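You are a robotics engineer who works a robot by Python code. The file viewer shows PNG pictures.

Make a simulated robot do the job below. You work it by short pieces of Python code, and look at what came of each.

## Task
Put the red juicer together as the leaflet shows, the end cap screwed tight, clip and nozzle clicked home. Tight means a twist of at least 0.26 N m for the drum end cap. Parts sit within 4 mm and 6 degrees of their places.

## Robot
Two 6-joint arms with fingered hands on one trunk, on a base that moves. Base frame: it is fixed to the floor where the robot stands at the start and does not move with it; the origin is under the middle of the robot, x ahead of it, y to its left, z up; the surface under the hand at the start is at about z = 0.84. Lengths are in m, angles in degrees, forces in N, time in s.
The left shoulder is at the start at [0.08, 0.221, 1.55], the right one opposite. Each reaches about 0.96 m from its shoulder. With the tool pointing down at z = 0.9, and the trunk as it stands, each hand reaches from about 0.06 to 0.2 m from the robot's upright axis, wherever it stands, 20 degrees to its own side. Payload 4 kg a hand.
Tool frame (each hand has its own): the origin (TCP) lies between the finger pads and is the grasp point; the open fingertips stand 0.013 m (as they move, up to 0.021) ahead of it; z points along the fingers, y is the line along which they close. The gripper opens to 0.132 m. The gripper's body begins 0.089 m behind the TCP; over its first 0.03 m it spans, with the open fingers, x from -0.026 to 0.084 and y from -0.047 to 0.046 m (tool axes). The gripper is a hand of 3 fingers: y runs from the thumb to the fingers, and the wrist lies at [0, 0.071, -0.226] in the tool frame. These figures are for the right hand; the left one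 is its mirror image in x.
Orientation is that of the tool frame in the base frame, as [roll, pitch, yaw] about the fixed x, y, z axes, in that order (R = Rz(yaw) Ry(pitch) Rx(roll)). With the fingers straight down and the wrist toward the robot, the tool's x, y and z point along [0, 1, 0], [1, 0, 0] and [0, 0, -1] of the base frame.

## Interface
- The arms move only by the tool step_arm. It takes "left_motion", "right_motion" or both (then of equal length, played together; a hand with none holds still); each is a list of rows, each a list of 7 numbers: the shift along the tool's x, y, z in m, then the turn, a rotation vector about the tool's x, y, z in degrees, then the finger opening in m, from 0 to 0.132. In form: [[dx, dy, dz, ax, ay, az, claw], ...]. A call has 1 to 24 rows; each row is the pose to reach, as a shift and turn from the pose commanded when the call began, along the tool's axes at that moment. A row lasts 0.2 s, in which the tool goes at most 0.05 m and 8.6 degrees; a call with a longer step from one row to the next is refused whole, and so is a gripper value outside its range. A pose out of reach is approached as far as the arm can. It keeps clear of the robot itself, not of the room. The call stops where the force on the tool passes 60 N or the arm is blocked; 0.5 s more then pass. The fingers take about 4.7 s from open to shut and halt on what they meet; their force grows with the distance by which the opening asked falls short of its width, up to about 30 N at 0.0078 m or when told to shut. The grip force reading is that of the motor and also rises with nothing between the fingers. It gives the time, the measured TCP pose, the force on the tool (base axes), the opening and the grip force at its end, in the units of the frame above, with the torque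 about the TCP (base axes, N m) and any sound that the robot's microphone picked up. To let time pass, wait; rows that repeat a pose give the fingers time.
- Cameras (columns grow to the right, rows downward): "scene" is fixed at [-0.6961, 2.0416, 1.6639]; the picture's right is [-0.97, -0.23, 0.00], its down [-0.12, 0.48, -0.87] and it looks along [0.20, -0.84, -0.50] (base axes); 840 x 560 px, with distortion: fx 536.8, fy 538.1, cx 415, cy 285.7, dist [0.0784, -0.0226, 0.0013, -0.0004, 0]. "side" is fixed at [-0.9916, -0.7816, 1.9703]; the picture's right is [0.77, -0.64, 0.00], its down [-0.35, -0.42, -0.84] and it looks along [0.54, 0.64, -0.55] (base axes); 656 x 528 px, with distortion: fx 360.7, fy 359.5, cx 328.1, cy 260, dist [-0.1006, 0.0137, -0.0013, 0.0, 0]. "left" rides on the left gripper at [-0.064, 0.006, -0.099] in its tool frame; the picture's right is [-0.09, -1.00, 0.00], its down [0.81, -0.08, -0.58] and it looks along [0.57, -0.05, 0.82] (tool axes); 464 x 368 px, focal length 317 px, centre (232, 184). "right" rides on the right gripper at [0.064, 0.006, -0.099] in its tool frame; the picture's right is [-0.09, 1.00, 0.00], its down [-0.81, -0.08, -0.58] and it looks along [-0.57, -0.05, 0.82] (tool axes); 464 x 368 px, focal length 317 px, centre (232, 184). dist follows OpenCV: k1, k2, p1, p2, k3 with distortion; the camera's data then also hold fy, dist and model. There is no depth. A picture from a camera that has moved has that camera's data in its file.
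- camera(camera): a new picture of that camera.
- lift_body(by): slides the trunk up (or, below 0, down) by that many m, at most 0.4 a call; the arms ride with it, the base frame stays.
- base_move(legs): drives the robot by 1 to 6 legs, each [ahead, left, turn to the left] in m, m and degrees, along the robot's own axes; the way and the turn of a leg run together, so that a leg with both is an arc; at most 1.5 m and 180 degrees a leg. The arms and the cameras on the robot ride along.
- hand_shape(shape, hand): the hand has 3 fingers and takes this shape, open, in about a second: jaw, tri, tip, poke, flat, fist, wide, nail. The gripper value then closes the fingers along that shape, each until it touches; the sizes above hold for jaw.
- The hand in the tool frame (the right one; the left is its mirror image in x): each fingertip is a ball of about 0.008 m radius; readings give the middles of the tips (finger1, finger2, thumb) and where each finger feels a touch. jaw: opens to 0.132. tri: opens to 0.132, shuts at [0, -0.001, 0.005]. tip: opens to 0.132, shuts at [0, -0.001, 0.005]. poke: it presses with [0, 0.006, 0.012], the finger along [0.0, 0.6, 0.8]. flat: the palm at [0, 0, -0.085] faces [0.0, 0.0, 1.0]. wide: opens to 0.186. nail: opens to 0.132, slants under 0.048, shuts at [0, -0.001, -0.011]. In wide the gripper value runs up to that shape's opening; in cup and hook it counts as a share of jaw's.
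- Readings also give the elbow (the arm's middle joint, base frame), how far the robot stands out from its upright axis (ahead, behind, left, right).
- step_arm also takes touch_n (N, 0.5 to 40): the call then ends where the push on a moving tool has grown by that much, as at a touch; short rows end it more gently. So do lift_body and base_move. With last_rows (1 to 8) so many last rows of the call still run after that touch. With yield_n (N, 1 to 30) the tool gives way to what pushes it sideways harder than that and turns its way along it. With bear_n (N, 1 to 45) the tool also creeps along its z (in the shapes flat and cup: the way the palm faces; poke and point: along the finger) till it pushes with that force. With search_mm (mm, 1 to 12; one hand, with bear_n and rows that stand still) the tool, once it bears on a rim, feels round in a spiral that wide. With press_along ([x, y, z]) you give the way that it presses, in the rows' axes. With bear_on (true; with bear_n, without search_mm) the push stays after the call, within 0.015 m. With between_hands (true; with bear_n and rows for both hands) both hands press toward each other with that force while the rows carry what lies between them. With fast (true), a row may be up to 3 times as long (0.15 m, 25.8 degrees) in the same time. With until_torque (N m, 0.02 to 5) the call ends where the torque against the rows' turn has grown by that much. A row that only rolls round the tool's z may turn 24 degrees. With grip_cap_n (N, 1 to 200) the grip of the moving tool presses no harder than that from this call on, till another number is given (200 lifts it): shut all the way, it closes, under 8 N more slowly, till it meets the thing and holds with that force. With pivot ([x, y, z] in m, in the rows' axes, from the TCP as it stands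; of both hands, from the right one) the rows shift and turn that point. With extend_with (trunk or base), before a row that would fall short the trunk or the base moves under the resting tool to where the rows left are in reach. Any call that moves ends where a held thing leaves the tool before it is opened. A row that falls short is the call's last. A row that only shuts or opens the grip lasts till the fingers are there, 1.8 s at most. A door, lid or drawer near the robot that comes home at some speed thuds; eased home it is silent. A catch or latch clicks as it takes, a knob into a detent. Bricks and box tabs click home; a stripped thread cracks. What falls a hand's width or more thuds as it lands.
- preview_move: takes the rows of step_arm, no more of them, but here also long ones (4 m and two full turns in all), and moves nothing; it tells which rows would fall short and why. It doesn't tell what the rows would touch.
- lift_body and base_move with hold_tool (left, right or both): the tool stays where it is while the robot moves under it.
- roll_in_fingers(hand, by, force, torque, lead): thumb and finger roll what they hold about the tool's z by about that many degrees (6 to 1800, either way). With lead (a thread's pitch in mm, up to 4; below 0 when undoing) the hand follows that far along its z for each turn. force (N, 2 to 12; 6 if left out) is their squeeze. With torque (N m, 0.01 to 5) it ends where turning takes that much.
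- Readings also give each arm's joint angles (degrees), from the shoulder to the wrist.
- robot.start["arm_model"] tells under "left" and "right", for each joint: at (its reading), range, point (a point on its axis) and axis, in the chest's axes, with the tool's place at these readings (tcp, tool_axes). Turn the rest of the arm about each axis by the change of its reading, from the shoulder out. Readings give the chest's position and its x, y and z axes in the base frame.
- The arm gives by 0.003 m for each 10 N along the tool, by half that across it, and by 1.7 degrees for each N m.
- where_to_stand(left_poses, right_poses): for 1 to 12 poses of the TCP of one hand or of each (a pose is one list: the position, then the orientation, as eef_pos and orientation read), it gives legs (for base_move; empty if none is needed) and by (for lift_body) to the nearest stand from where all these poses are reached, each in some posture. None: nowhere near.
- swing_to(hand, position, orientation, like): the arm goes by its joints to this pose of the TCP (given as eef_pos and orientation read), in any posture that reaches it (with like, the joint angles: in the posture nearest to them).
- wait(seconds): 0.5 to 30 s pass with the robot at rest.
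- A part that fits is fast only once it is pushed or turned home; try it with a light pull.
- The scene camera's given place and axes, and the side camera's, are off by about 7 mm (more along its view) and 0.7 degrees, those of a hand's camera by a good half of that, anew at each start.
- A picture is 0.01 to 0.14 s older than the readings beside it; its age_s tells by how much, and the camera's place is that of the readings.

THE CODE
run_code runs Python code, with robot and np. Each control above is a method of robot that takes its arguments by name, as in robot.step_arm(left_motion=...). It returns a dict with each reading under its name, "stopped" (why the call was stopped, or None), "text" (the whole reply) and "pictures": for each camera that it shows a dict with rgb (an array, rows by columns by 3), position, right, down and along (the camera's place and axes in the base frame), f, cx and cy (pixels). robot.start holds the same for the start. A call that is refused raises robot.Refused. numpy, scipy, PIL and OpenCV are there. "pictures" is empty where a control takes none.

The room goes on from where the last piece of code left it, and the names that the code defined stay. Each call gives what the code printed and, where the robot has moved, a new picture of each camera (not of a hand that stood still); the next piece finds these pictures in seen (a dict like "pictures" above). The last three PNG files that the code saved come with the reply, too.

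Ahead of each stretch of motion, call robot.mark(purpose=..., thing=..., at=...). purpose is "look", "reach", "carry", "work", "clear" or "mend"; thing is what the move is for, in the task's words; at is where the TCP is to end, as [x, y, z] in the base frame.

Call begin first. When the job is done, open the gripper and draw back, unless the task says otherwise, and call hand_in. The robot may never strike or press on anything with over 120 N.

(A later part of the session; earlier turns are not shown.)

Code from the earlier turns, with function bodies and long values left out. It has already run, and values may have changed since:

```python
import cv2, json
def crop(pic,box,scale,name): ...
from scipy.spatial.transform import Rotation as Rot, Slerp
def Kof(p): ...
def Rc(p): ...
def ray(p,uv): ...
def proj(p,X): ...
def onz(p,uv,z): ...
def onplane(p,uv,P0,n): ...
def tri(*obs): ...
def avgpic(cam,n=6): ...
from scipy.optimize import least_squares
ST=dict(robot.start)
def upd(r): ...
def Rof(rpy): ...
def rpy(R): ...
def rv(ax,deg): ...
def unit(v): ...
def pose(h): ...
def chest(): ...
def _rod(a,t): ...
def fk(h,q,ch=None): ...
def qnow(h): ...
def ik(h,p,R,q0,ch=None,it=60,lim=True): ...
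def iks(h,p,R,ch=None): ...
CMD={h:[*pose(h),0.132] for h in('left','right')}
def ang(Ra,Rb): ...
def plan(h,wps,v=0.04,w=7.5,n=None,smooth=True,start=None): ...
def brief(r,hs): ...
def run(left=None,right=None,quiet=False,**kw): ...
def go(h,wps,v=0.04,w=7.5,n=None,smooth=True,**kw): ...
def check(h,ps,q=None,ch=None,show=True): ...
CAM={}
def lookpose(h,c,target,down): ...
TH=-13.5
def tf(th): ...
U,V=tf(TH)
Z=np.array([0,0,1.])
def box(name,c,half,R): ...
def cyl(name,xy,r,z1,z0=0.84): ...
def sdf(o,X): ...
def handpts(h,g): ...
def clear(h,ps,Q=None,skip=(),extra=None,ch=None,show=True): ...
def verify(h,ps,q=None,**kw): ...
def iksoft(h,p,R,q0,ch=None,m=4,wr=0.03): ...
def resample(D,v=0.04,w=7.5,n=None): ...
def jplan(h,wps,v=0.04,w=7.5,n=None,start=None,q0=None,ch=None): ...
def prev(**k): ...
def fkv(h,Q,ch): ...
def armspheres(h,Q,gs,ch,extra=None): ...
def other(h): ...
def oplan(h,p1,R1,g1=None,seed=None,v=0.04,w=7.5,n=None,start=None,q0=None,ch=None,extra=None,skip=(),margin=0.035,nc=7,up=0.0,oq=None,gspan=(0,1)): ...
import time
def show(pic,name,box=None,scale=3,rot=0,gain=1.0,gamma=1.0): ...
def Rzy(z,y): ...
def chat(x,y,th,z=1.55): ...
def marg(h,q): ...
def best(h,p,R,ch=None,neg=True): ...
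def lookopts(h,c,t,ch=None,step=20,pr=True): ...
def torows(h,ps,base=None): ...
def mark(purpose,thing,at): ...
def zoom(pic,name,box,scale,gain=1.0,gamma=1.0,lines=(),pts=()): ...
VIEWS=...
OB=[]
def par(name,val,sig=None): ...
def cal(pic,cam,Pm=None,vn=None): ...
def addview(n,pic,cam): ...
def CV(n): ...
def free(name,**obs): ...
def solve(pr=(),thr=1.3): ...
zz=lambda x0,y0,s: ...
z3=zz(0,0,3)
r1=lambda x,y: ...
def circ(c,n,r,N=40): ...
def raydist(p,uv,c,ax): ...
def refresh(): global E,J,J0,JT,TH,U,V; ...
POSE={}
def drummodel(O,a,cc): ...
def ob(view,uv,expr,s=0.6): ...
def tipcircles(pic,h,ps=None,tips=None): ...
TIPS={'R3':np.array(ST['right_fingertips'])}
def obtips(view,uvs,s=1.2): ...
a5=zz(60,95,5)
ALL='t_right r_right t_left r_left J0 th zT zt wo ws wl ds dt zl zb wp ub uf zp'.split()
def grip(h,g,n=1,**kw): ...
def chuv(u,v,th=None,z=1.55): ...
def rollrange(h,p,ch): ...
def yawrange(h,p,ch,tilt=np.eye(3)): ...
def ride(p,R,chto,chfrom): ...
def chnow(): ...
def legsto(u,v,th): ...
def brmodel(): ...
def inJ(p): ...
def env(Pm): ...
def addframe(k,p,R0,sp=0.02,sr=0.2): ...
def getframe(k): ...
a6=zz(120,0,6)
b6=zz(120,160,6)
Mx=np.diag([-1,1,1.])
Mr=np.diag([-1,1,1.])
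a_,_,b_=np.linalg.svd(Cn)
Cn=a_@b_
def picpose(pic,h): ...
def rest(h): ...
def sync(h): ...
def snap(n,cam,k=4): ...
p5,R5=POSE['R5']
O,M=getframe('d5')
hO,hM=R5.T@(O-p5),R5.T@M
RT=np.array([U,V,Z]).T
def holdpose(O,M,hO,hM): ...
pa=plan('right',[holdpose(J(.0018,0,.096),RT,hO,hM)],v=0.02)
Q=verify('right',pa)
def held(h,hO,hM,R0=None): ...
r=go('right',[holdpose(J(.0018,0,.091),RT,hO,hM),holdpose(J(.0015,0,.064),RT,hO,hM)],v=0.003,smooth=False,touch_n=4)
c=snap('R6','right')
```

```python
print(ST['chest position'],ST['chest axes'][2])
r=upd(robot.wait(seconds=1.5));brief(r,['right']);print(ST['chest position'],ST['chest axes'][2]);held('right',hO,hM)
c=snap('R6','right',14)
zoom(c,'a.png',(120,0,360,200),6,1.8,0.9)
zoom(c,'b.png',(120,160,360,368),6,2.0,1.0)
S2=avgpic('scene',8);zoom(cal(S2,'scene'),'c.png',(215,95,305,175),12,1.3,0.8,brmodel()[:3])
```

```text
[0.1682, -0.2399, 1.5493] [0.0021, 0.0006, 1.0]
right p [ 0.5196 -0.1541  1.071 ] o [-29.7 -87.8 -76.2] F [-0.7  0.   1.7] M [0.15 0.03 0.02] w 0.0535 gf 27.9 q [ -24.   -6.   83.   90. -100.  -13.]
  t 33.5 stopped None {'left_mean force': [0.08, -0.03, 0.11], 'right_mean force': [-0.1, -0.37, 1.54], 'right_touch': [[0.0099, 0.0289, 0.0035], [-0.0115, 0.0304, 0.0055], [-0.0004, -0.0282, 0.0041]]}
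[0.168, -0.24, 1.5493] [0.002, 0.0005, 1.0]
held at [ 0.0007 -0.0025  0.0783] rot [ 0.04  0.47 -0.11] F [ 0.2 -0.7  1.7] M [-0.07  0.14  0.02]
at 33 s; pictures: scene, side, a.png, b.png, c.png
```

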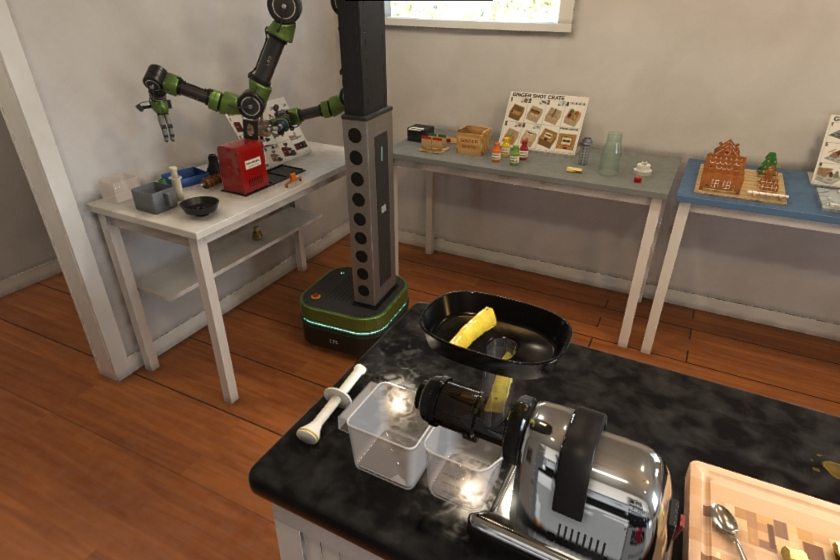

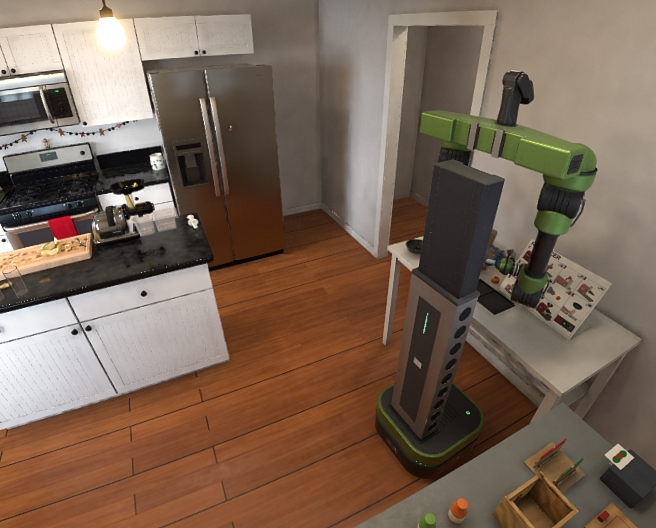

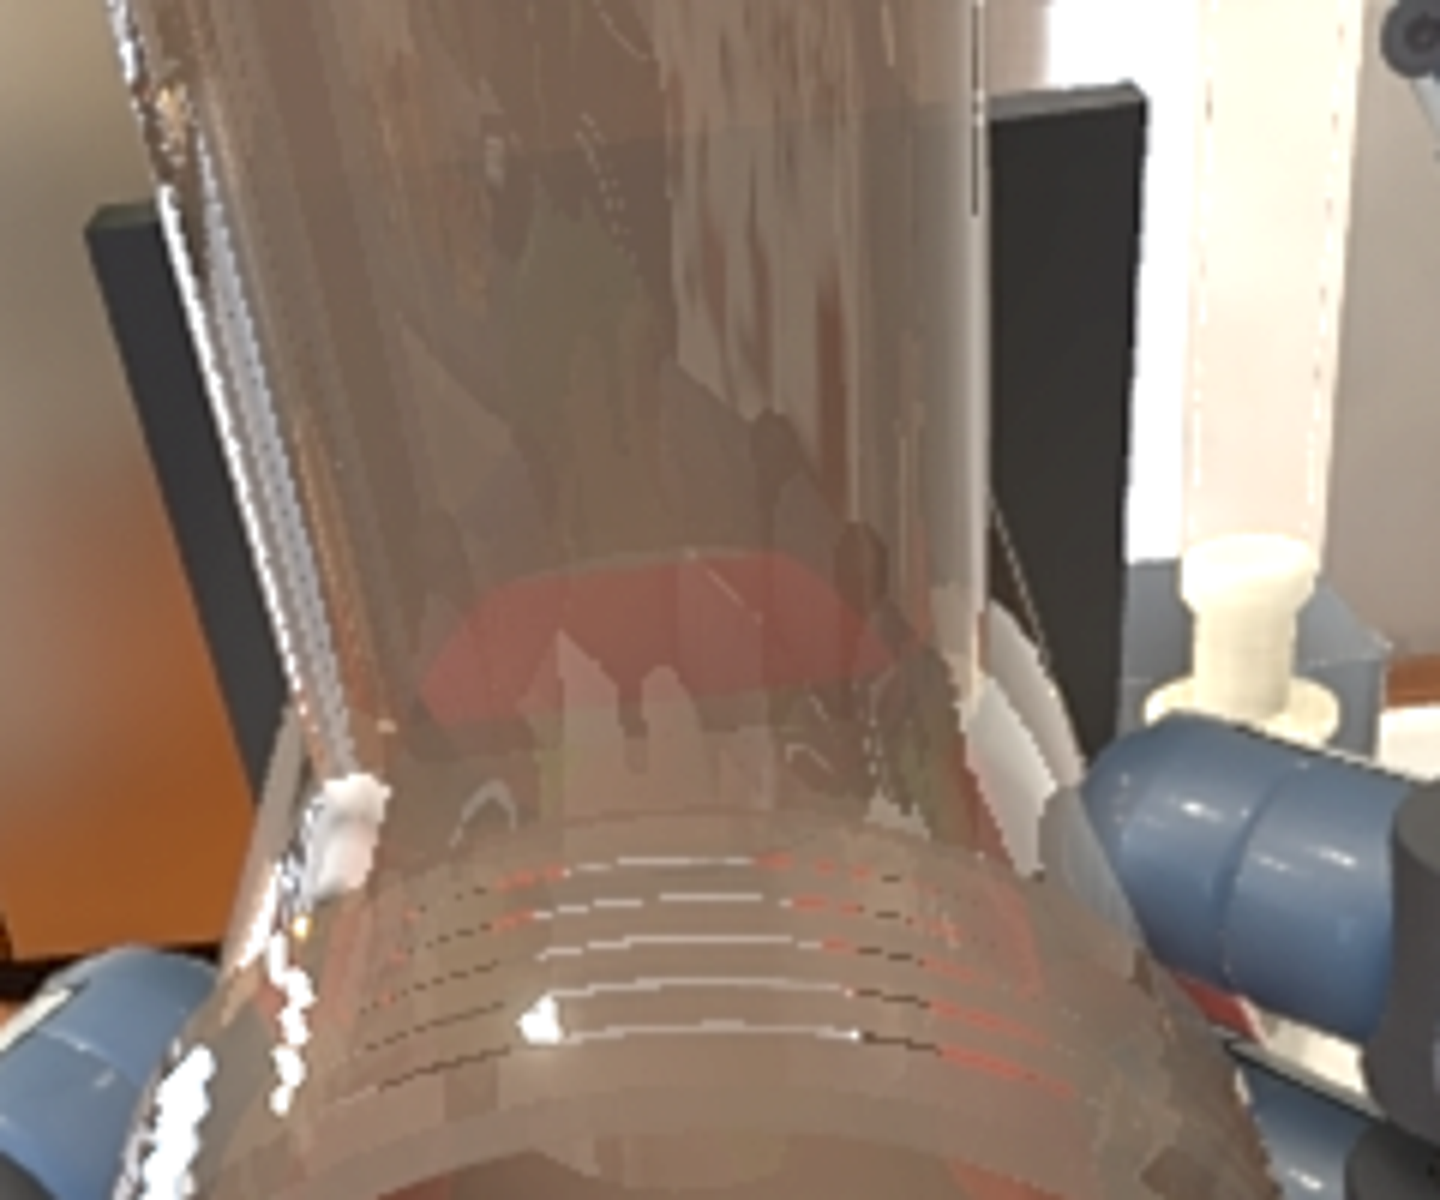

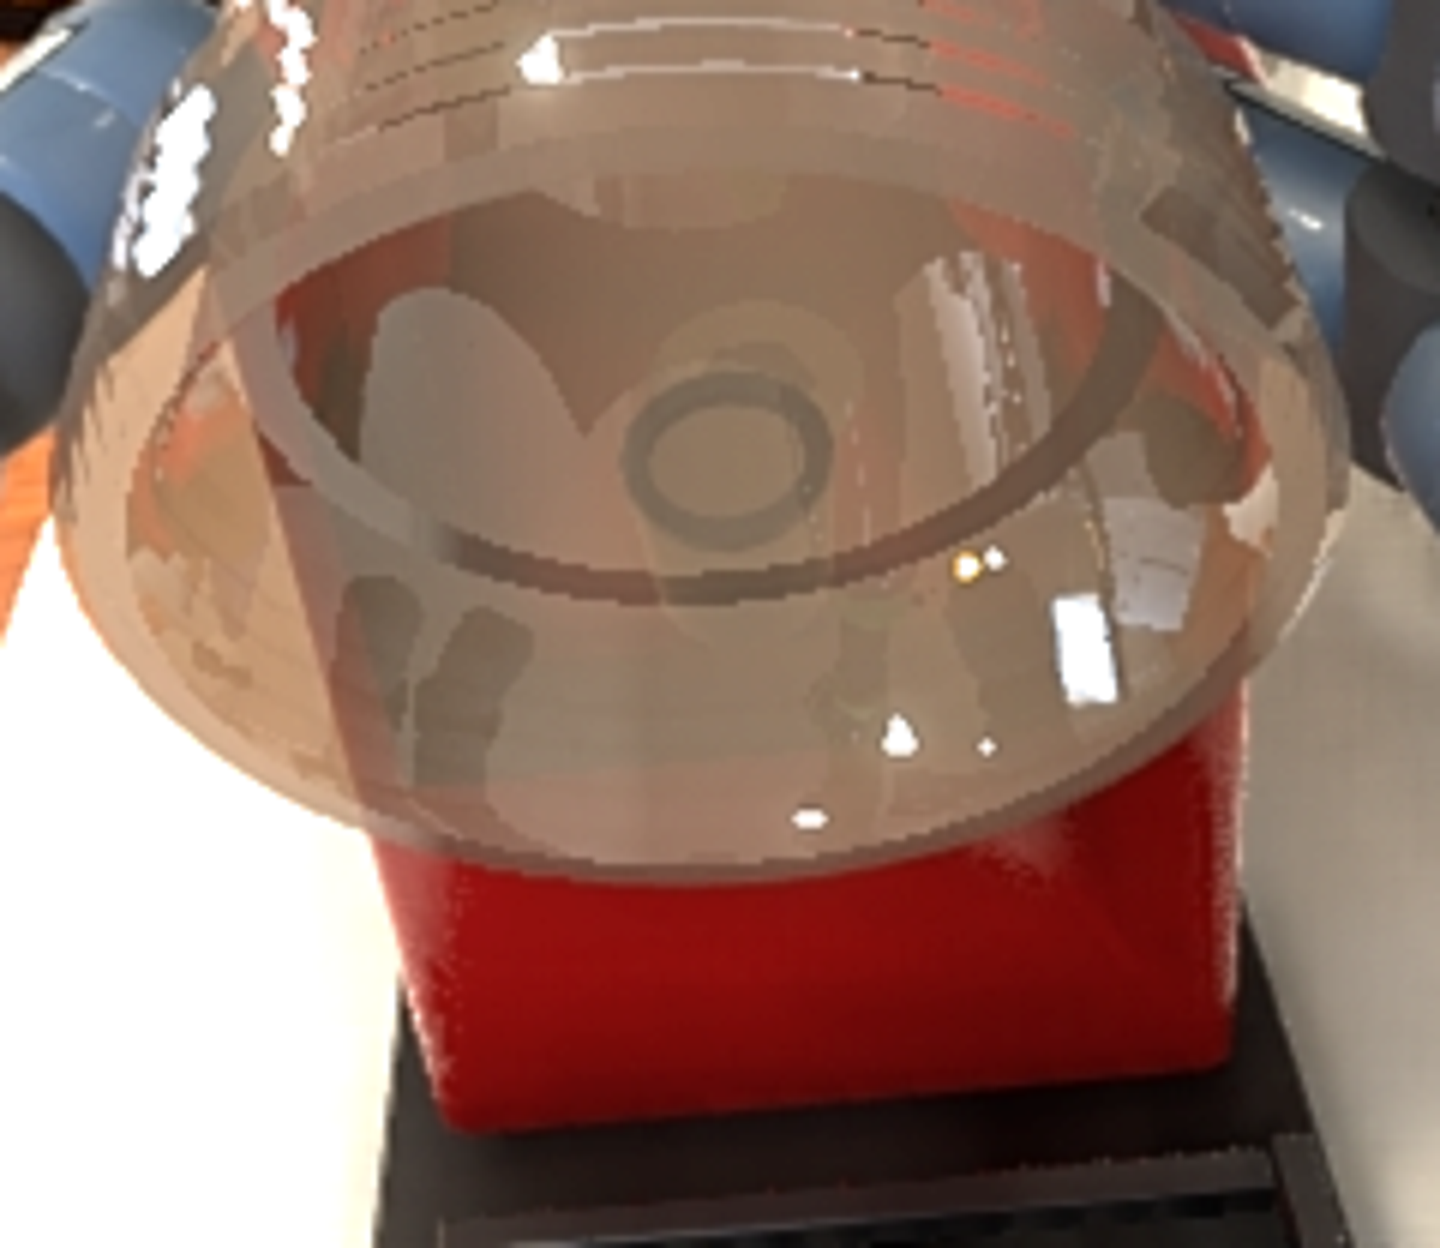

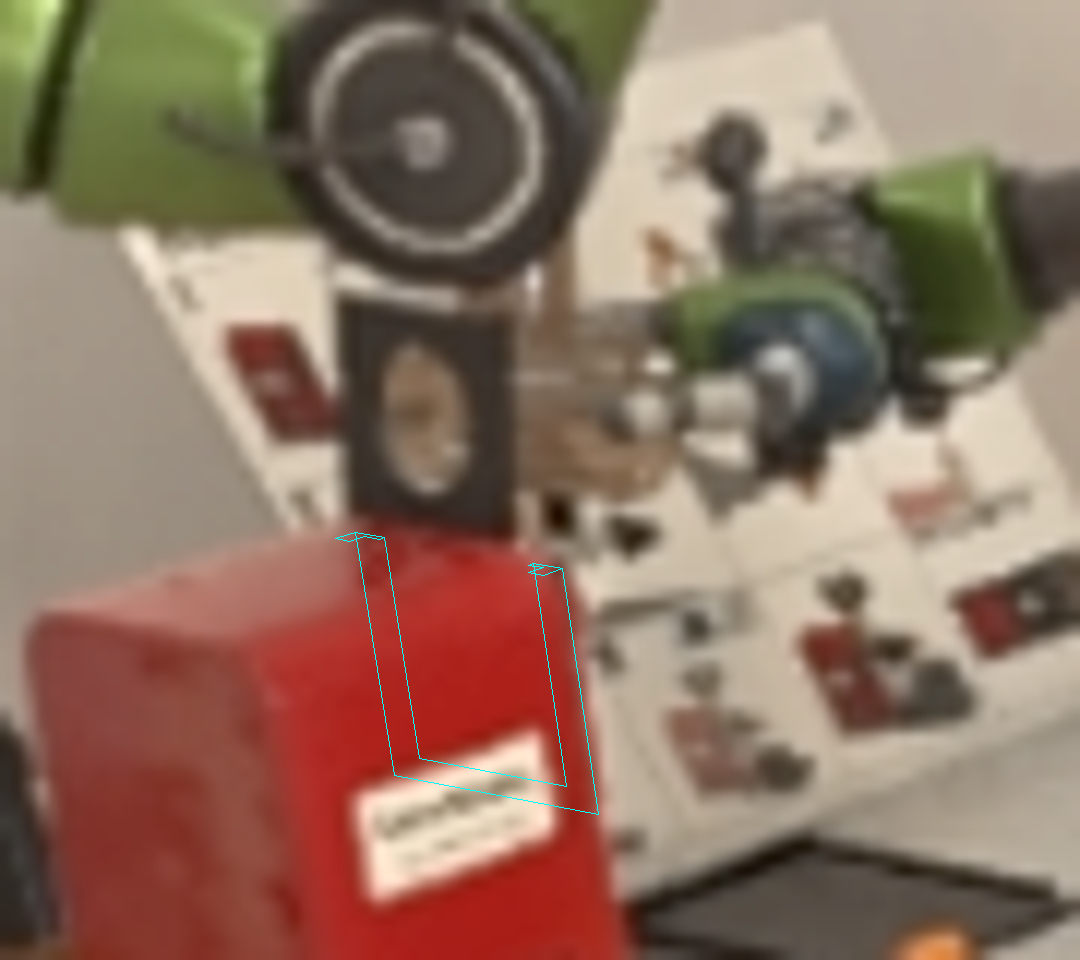

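```python
p6,R6=POSE['R6'];addframe('d6',p6+R6@hO,rv(V,6)@RT)
for uv,e in [((84,232),'D6(ft,-fw,fh)'),((1147,99),'D6(ft,fw,fh)'),((1132,81),'D6(0,fw,fh)'),((100,208),'D6(0,-fw,fh)'),((254,805),'D6(ft,-fw,?)'),((1120,720),'D6(ft,fw,?)')]: ob('R6',a6(*uv),e,0.4)
for uv in [(50,500),(105,637),(220,757),(370,832),(680,886),(900,858),(1150,765),(1290,635),(1349,480)]: ob('R6',b6(*uv),'D6(hm,rm*np.cos(?),rm*np.sin(?))')
par('rc',.0205,.005);par('hc',.048,.01)
for uv,e in [((399,985),'JT(?,-wp,zp)'),((371,1240),'JT(?,-wp,zp)'),((1244,905),'JT(?,wp,zp)'),((1352,1240),'JT(?,wp,zp)')]: ob('R6',b6(*uv),e)
ob('R6',b6(500,1131),'JT(0,?,zp+0.001)',1);ob('R6',b6(1180,1071),'JT(0,?,zp+0.001)',1);ob('R6',b6(520,778),'J(dt,?,zb)');ob('R6',b6(790,751),'J(dt,?,zb)')
ob('R6',a6(1248,549),'pus')
solve('t_right r_right J0 th zT d6'.split());refresh();RT=np.array([U,V,Z]).T
O,M=getframe('d6');hO,hM=R6.T@(O-p6),R6.T@M;print(hO,hM);held('right',hO,hM)
print([inJ(O+M@[0,s*.035,-.04]) for s in(-1,1)])
O5,M5=getframe('d5');print(R5.T@(O5-p5),R5.T@M5)
```

```text
rms 0.48 [('R2', 'JT(ub,-wp,0)', array([1.2, 0.5])), ('R1', 'JT(s7,wp,zp)', array([ 0.1, -2.4])), ('R3', 'DR(rm*np.cos(s24),rm*np.sin(s24),hm)', array([-1.4,  0. ])), ('R3', 'np.array([0.52951, 0.1082, 0.97946])', array([ 1.9, -0.6])), ('L5', 'np.array([0.78206, 0.13026, 1.07505])', array([-1.4, -3.1])), ('L5', 'np.array([0.83508, 0.06009, 1.07667])', array([1.8, 1.6]))]
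t_right [ 0.0001 -0.0007 -0.0048] +- [0.0005 0.0005 0.0006]
r_right [ 0.0086  0.0038 -0.0023] +- [0.002  0.0017 0.0016]
J0 [ 0.5378 -0.0933  0.9924] +- [0.0004 0.0008 0.0012]
th [-0.2489] +- [0.0019]
zT [0.8417] +- [0.0008]
d6 [ 0.5366 -0.0936  1.0784  0.0297 -0.012  -0.0191] +- [0.0005 0.0008 0.0006 0.008  0.0033 0.0028]
[0.0055 0.0008 0.0635] [[-0.1031  0.0237  0.9944]
 [ 0.0106  0.9997 -0.0228]
 [-0.9946  0.0082 -0.1033]]
held at [ 0.0007 -0.0011  0.086 ] rot [ 0.31  7.82 -1.11] F [ 0.2 -0.7  1.7] M [-0.07  0.14  0.02]
[array([-0.0055, -0.0359,  0.0463]), array([-0.0041,  0.0341,  0.0465])]
[-0.0024 -0.0004  0.0639] [[ 0.031   0.0201  0.9993]
 [ 0.0251  0.9995 -0.0209]
 [-0.9992  0.0257  0.0305]]
at 33 s; pictures: none, as the robot has not moved
```

```python
_lastmove=[0.]
_upd0=upd
def upd(r): _lastmove[0]=time.time();return _upd0(r)
def settle(): time.sleep(max(0,1.6-(time.time()-_lastmove[0])))
def rest(h):
    settle();p,R=picpose(robot.camera(camera=h)['pictures'][h],h);ST[h+'_eef_pos']=p;ST[h+'_orientation']=rpy(R);return p,R
_snap0=snap
def snap(n,cam,k=6): settle();return _snap0(n,cam,k)
def brief(r,hs):
    for h in hs:
        print(h,'pJ',inJ(r[h+'_eef_pos']),'F',(RT.T@r.get(h+'_mean force',r[h+'_wrist_force'])).round(1),'M',(RT.T@r[h+'_moment']).round(2),'w',r[h+'_width'],'gf',r[h+'_grip_force'],'q',qnow(h).round(0))
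    std=set(robot.start.keys())
    print('  t',r['time'],'stopped',r['stopped'],{k:v for k,v in r.items() if k not in std and not k.startswith('stopped') and 'mean force' not in k and 'allow' not in k})
sync('right');HP=lambda u,v,z:holdpose(J(u,v,z),RT,hO,hM)
mark('mend','drum',HP(.002,0,.0822)[0])
pa=plan('right',[holdpose(J(.002,-.0008,.091),rv(V,5)@RT,hO,hM),HP(.0055,0,.089),HP(.0055,0,.0825)],v=0.003,w=2,smooth=False)
r=run(right=pa,touch_n=4);held('right',hO,hM)
c=snap('R7','right')
p,R=POSE['R7'];O=p+R@hO;M=R@hM
zoom(c,'a.png',(110,0,370,320),4.5,1.8,0.9,drummodel(O,M[:,0],M[:,2]))
```

```text
right pJ [ 0.0689 -0.0018  0.0832] F [-0.4 -0.8 -0.8] M [0.03 0.08 0.02] w 0.0532 gf 27.9 q [ -23.   -7.   90.   85. -102.   -2.]
  t 35.6 stopped None {'right_touch': [[0.0102, 0.0292, 0.0029], [-0.0109, 0.029, 0.0047], [-0.0008, -0.03, 0.0036]]}
held at [0.005  0.0003 0.081 ] rot [ 0.22 -0.15 -0.02] F [-0.4 -0.8 -0.8] M [0.03 0.08 0.02]
at 36 s; pictures: scene, right, side, a.png
```

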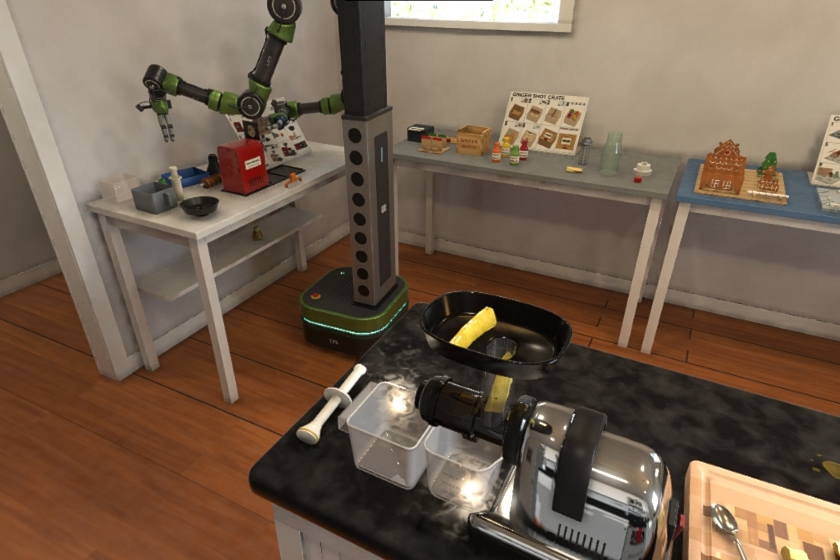

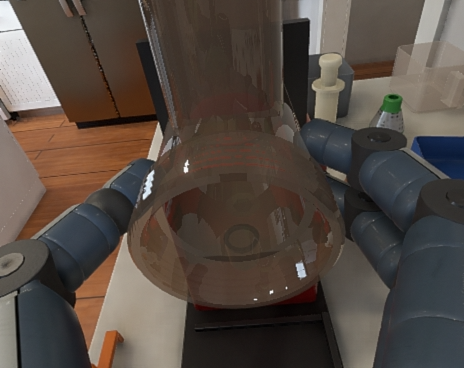

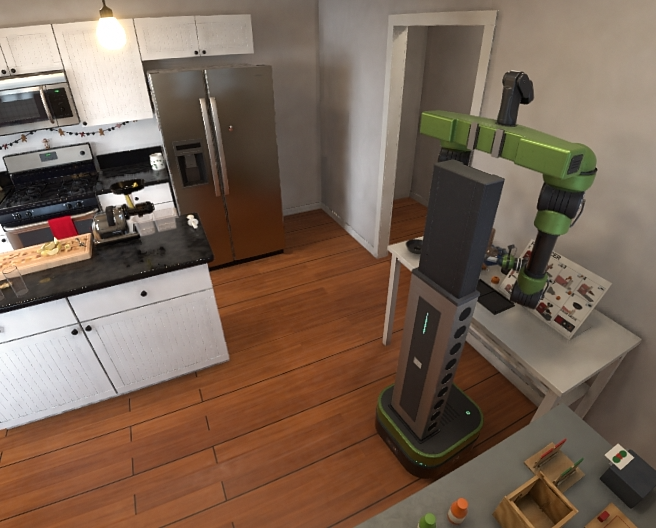

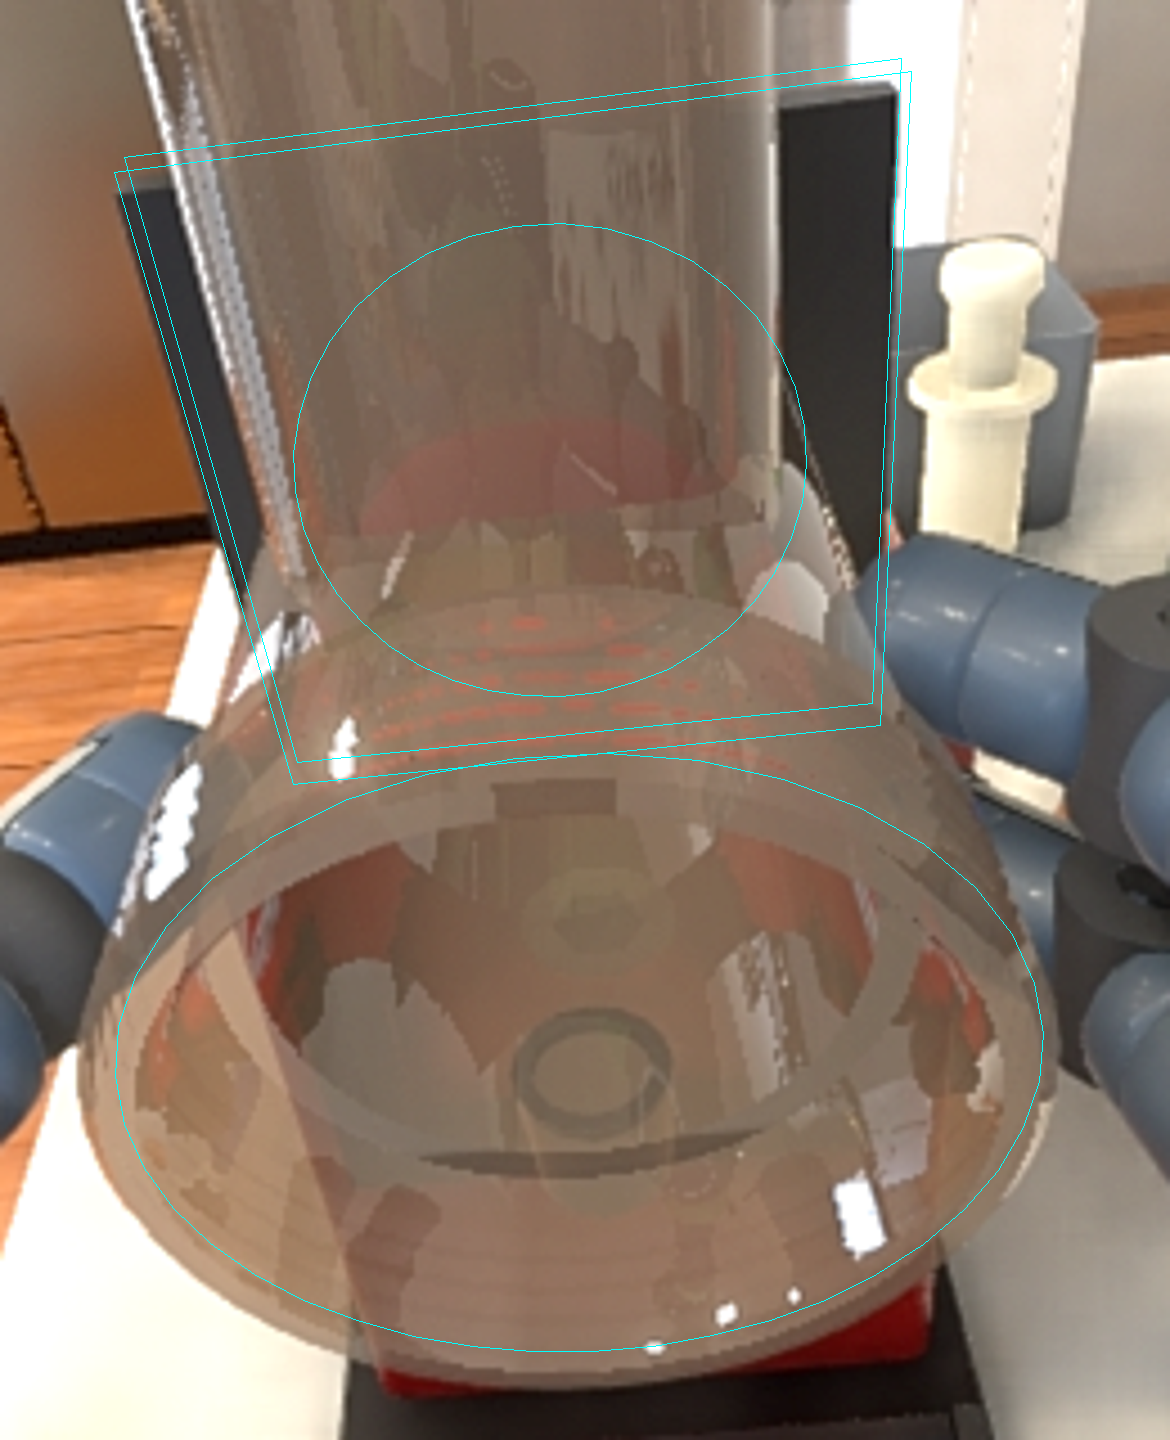

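```python
def polydist(uv,Pp):
    if len(Pp)==1: return Pp[0]-uv
    a,b=Pp[:-1],Pp[1:];d=b-a;t=np.clip(((uv-a)*d).sum(1)/((d*d).sum(1)+1e-12),0,1);q=a+t[:,None]*d-uv;return q[np.linalg.norm(q,axis=1).argmin()]
def fitpose(obs,O,M,sp=0.01,sr=0.2):
    "obs: (pic,uv,curve in object frame)"
    def res(x):
        M2=cv2.Rodrigues(x[3:].copy())[0]@M
        return np.array([polydist(np.array(uv),proj(pic,O+x[:3]+np.atleast_2d(cv_)@M2.T)) for pic,uv,cv_ in obs])
    s=least_squares(lambda x:np.r_[res(x).ravel()/.5,x[:3]/sp,x[3:]/sr],np.zeros(6),x_scale=.01)
    print('fit res',np.linalg.norm(res(s.x),axis=1).round(1));return O+s.x[:3],cv2.Rodrigues(s.x[3:].copy())[0]@M
ft,fw,fh=E['ft'],E['fw'],E['fh'];mouth=circ([E['hm'],0,0],[1,0,0],E['rm'],200);z45=zz(110,0,4.5)
obs=[(c,z45(897,93),[ft,fw,fh]),(c,z45(115,196),[ft,-fw,fh]),(c,z45(218,545),[[ft,-fw,fh],[ft,-fw,-fh]]),(c,z45(887,500),[[ft,fw,fh],[ft,fw,-fh]])]+[(c,z45(*uv),mouth) for uv in[(78,1070),(130,1215),(230,1305),(345,1359),(560,1388),(780,1346),(945,1250),(1040,1140),(1059,1060)]]
O,M=fitpose(obs,O,M);hO,hM=R.T@(O-p),R.T@M;held('right',hO,hM);print([inJ(O+M@[0,s*.035,-.04]) for s in(-1,1)])
```

```text
fit res [0.  0.1 0.4 0.5 0.4 0.  0.5 1.  0.5 0.7 1.6 0.4 0.4]
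held at [ 0.0048 -0.0005  0.0788] rot [ 0.52 -2.31  0.05] F [-0.4 -0.8 -0.8] M [0.03 0.08 0.02]
[array([ 0.0064, -0.0351,  0.0385]), array([0.0064, 0.0349, 0.0391])]
at 36 s; pictures: none, as the robot has not moved
```

```python
sync('right');mark('carry','drum',HP(.0028,0,0)[0])
pa=plan('right',[holdpose(J(.0030,0,.078),rv(V,0.5)@RT,hO,hM)],n=7,smooth=False)
r=run(right=pa+[pa[-1]]*2,touch_n=2.5);held('right',hO,hM)
def flangecorner(pic):
    g=cv2.GaussianBlur(pic['rgb'].astype(np.float32).mean(2),(0,0),0.7)
    col=g[:60,295:304].mean(1);y=np.argmin(np.diff(col))+1;row=g[y+8:y+16,295:325].mean(0);return 295+np.argmax(np.diff(row))+1,y
c8=snap('R8','right');print(flangecorner(c),flangecorner(c8))
```

```text
right pJ [ 0.066  -0.0003  0.0789] F [-0.6  0.4 -1. ] M [ 0.06  0.02 -0.03] w 0.0532 gf 27.6 q [ -23.   -6.   87.   86. -102.   -5.]
  t 37.5 stopped None {'right_touch': [[0.0104, 0.029, 0.0031], [-0.0112, 0.0301, 0.005], [-0.0011, -0.0281, 0.0043]]}
held at [ 0.0038 -0.0012  0.0782] rot [-0.04  0.05  0.19] F [-1.5  1.  -0.6] M [ 0.06  0.02 -0.03]
(np.int64(310), np.int64(18)) (np.int64(309), np.int64(28))
at 38 s; pictures: scene, right, side
```

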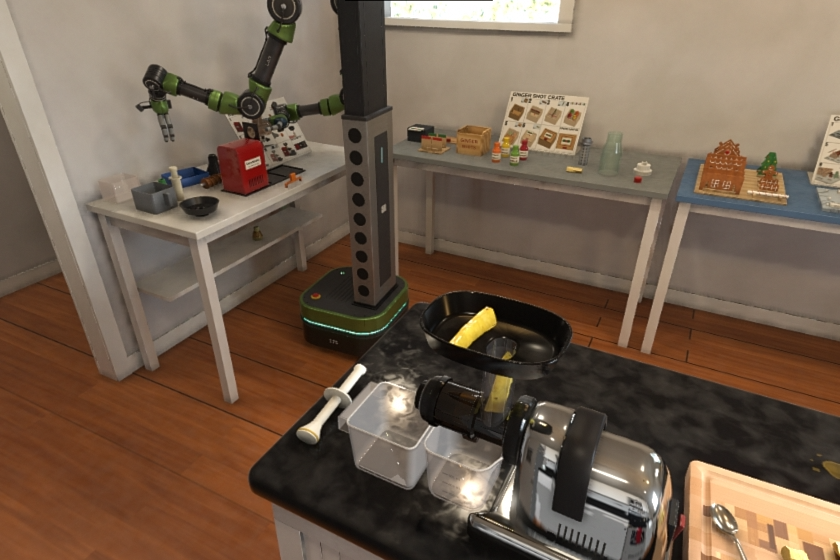

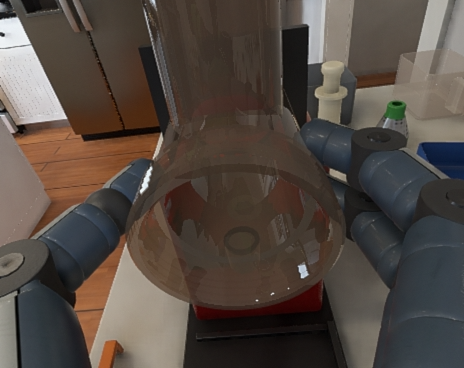

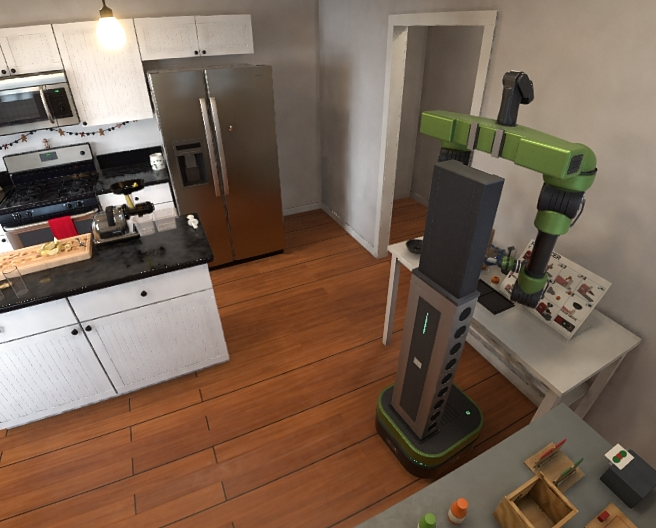

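```python
from scipy.ndimage import map_coordinates
def snapedge(pic,uv,nrm,rng=3,hw=2):
    g=pic['rgb'].astype(float);t=np.arange(-rng-1,rng+1.01,.25);n=unit(nrm);tg=np.array([-n[1],n[0]])
    X=np.array(uv)-.5+t[:,None,None]*n+np.arange(-hw,hw+.1)[None,:,None]*tg
    pr=np.stack([map_coordinates(g[...,k],[X[...,1],X[...,0]],order=1,mode='nearest').mean(1) for k in range(3)],1)
    d=np.linalg.norm(pr[8:]-pr[:-8],axis=1);i=d.argmax();w=np.where((d>.7*d[i])&(np.abs(np.arange(len(d))-i)<6),d,0)
    return np.array(uv)+n*(w@t[4:-4])/w.sum(),d[i]
def track(pic,items,O,M,rngs=(5,2.5,2),**kw):
    "items: (object point, object tangent, curve)"
    for rg in rngs:
        obs=[]
        for X,T,cv_ in items:
            a,b=proj(pic,[O+M@X,O+M@(np.array(X)+1e-3*np.array(T))]);t=b-a;uv,s=snapedge(pic,a,[-t[1],t[0]],rg)
            if s>8: obs.append((pic,uv,cv_))
        O,M=fitpose(obs,O,M,**kw)
    return O,M
def seg(a,b,ts): a=np.array(a,float);b=np.array(b,float);return [(a+t*(b-a),unit(b-a),[a,b]) for t in ts]
DI=seg([0,-fw,fh],[0,fw,fh],[.03,.92,.97])+seg([ft,-fw,fh],[ft,-fw,-fh],[.08,.25,.45])+seg([ft,fw,fh],[ft,fw,-fh],[.05,.15,.4])+[(np.array([E['hm'],E['rm']*np.cos(t),E['rm']*np.sin(t)]),[0,-np.sin(t),np.cos(t)],mouth) for t in np.radians([15,0,-20,-40,-70,-100,-130,-160,-180,-195])]
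p,R=POSE['R8'];M=rv(V,-3)@R@hM;O=p+rv(V,-3)@R@hO
O,M=track(c8,DI,O,M);hO,hM=R.T@(O-p),R.T@M;held('right',hO,hM);print([inJ(O+M@[0,s*.035,-.04]) for s in(-1,1)])
zoom(c8,'a.png',(110,0,370,320),3.5,1.8,0.9,drummodel(O,M[:,0],M[:,2])[:2]+[O+mouth@M.T])
```

```text
fit res [0.2 0.1 0.1 0.6 0.3 0.1 0.2 0.2 0.3 1.  1.1 0.5 0.7 0.4 0.2 0.2 0.9 1.6 1.6]
fit res [0.1 0.  0.  0.5 0.2 0.2 0.3 0.3 0.  0.3 0.7 1.1 0.2 0.3 0.3 0.  0.5 0.3 0.3]
fit res [0.1 0.1 0.  0.6 0.2 0.2 0.3 0.2 0.2 0.7 1.  0.9 0.4 0.3 0.3 0.1 0.6 0.8 0.8]
held at [ 0.0042 -0.0011  0.0742] rot [-0.21 -3.89  0.05] F [-1.5  1.  -0.6] M [ 0.06  0.02 -0.03]
[array([ 0.007 , -0.0362,  0.0344]), array([0.0069, 0.0338, 0.0342])]
at 38 s; pictures: a.png
```

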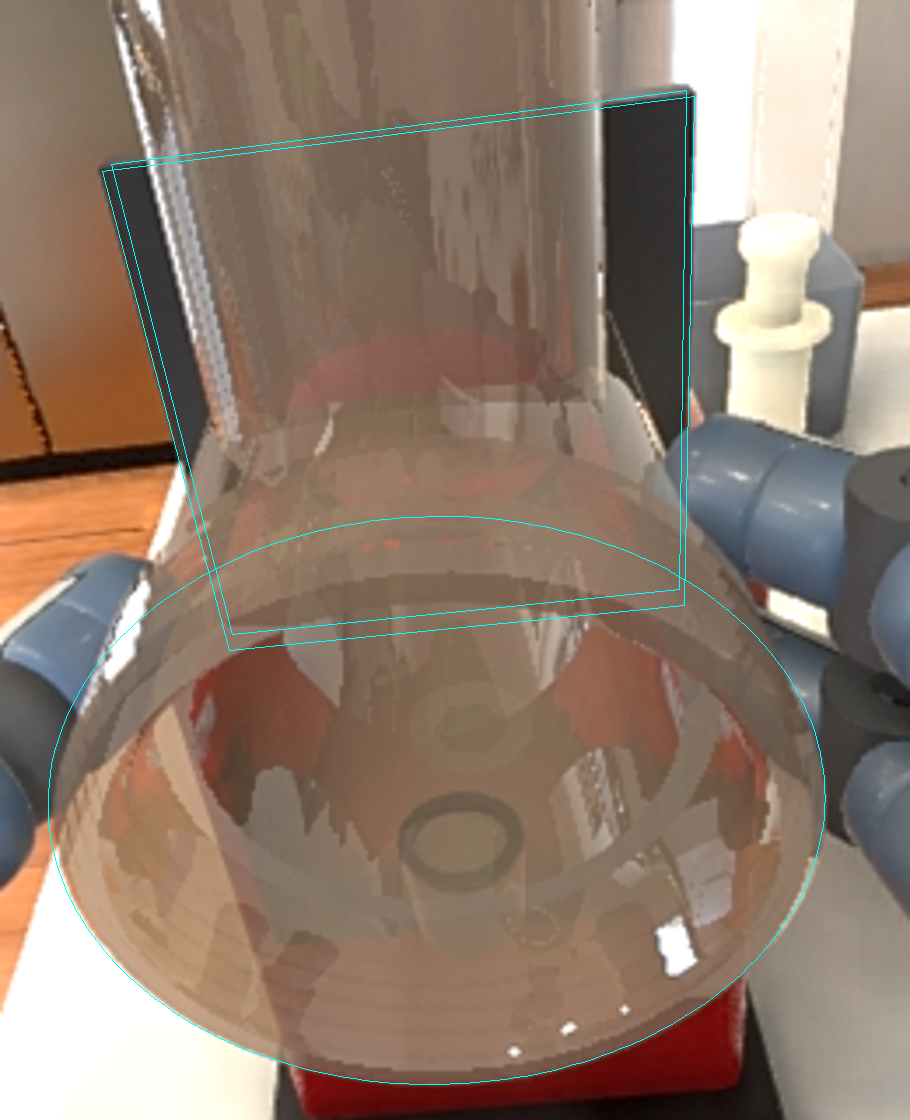

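```python
sync('right');p,R=rest('right');edge=O+M@[0,0,-.04];Q_=rv(V,3.0)
p1=edge+Q_@(p-edge)-0.0008*U+0.0005*V-0.006*Z;R1=Q_@R
mark('carry','drum',p1-0.072*Z)
pa=plan('right',[(p1,R1)],n=4,smooth=False);pa+=plan('right',[(p1-0.012*Z,R1)],n=4,smooth=False,start=pa[-1]);pa+=plan('right',[(p1-0.062*Z,R1)],n=10,smooth=False,start=pa[-1]);pa+=plan('right',[(p1-0.077*Z,R1)],n=6,smooth=False,start=pa[-1])
r=run(right=pa,touch_n=3);held('right',hO,hM)
c=snap('R9','right');print(flangecorner(c))
zoom(c,'a.png',(100,0,380,320),4,1.8,0.8,brmodel()[:2])
```

```text
right pJ [ 0.067  -0.0005  0.0411] F [-1.4 -1.7 -2.1] M [-0.01  0.03  0.02] w 0.0532 gf 28.2 q [ -23.   -3.   76.   87. -102.  -16.]
  t 40.7 stopped stopped in row 13 (right hand): the force on the tool changed by as much as was asked; the commanded pose now lies on the row's line, as far along as the tool got {'right_touch': [[0.0099, 0.0289, 0.005], [-0.0112, 0.0302, 0.0055], [-0.0015, -0.0288, 0.0042]]}
held at [0.0051 0.0006 0.0398] rot [-0.18 -1.06 -0.06] F [-1.4 -1.7 -2.1] M [-0.01  0.03  0.02]
(np.int64(308), np.int64(31))
at 41 s; pictures: scene, right, side, a.png
```

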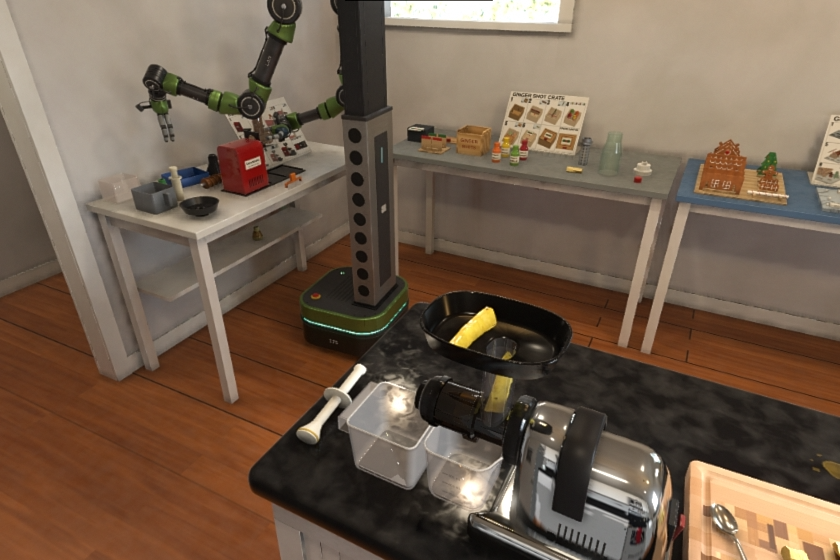

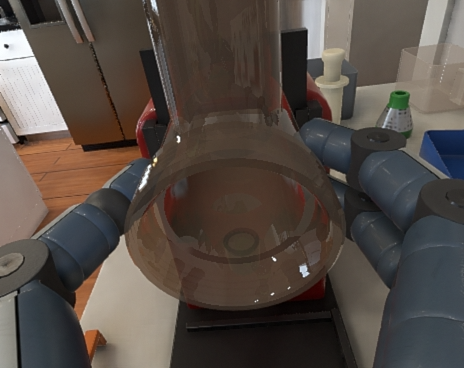

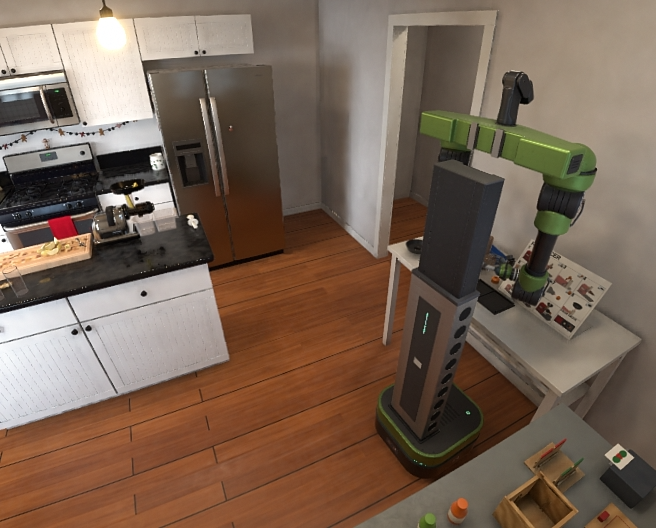

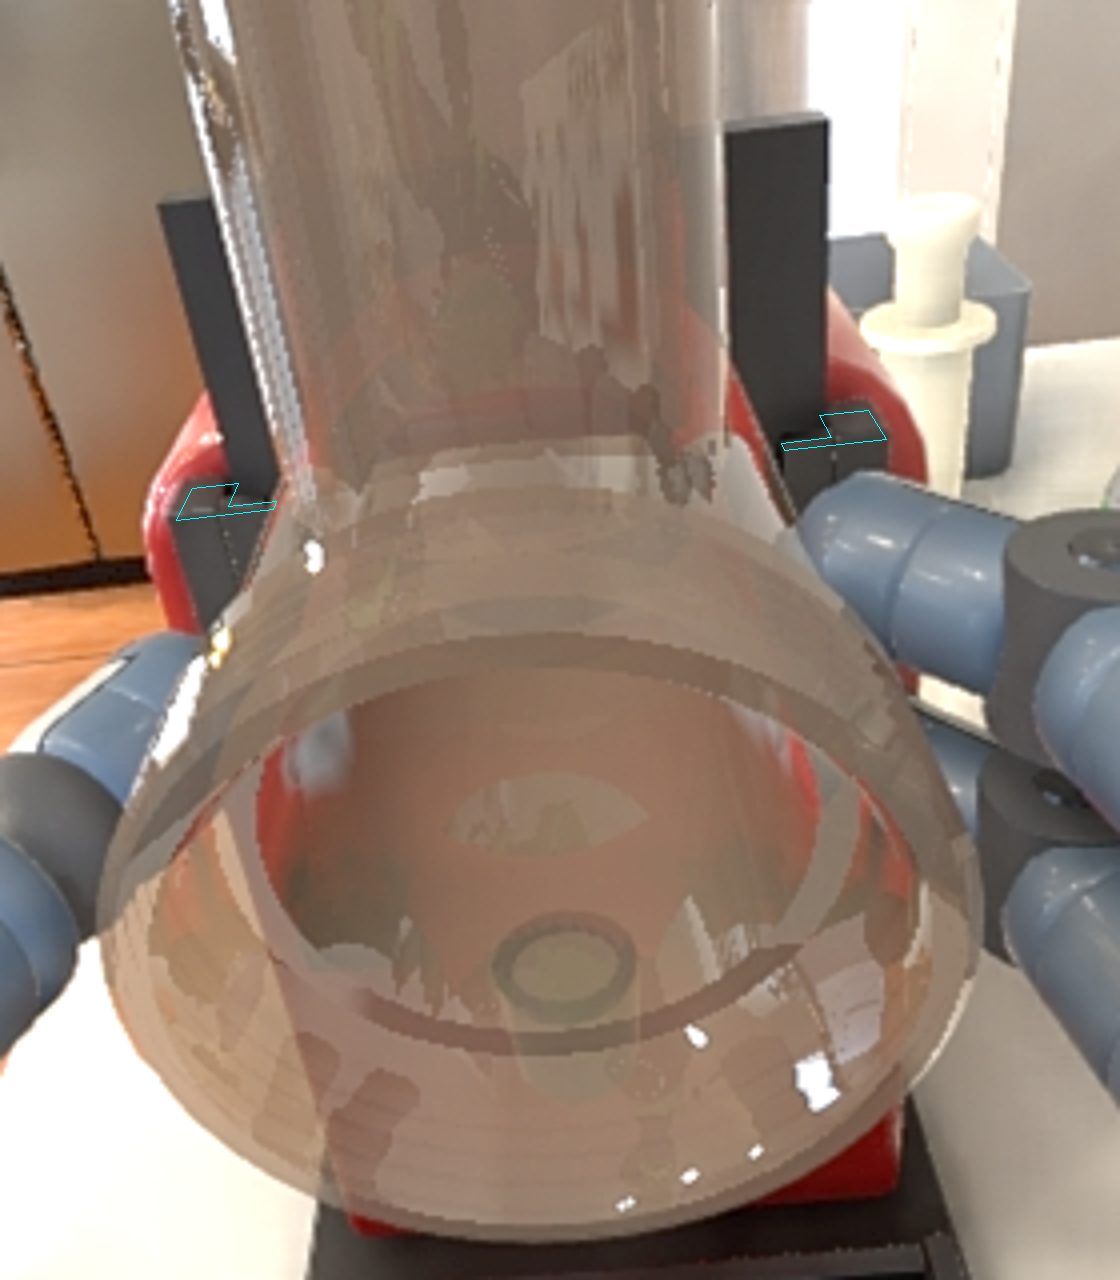

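```python
sync('right');p,R=rest('right');p1=p-0.0013*U-0.0008*V-0.006*Z;R1=rv(V,0.7)@R
pa=plan('right',[(p1,R1)],n=2,smooth=False);pa+=plan('right',[(p1-0.028*Z,R1)],n=6,smooth=False,start=pa[-1]);pa+=plan('right',[(p1-0.040*Z,R1)],n=6,smooth=False,start=pa[-1])
r=run(right=pa,touch_n=6);held('right',hO,hM)
c=snap('R10','right');print(flangecorner(c))
zoom(c,'a.png',(100,0,380,150),5.5,1.8,0.7,brmodel()[:2])
```

```text
right pJ [0.0669 0.     0.0039] F [ 0.7 -0.6  1.1] M [ 0.1  -0.03  0.13] w 0.0532 gf 27.6 q [ -23.    0.   64.   86. -101.  -24.]
  t 44.0 stopped stopped in row 14 (right hand): the force on the tool changed by as much as was asked; the commanded pose now lies on the row's line, as far along as the tool got {'right_touch': [[0.0106, 0.029, 0.0044], [-0.0115, 0.0299, 0.0046], [-0.0015, -0.029, 0.0035]]}
held at [ 0.0048 -0.0003  0.0026] rot [-0.14 -0.25 -0.33] F [ 0.7 -0.6  1.1] M [ 0.1  -0.03  0.13]
(np.int64(324), np.int64(13))
at 44 s; pictures: scene, right, side, a.png
```

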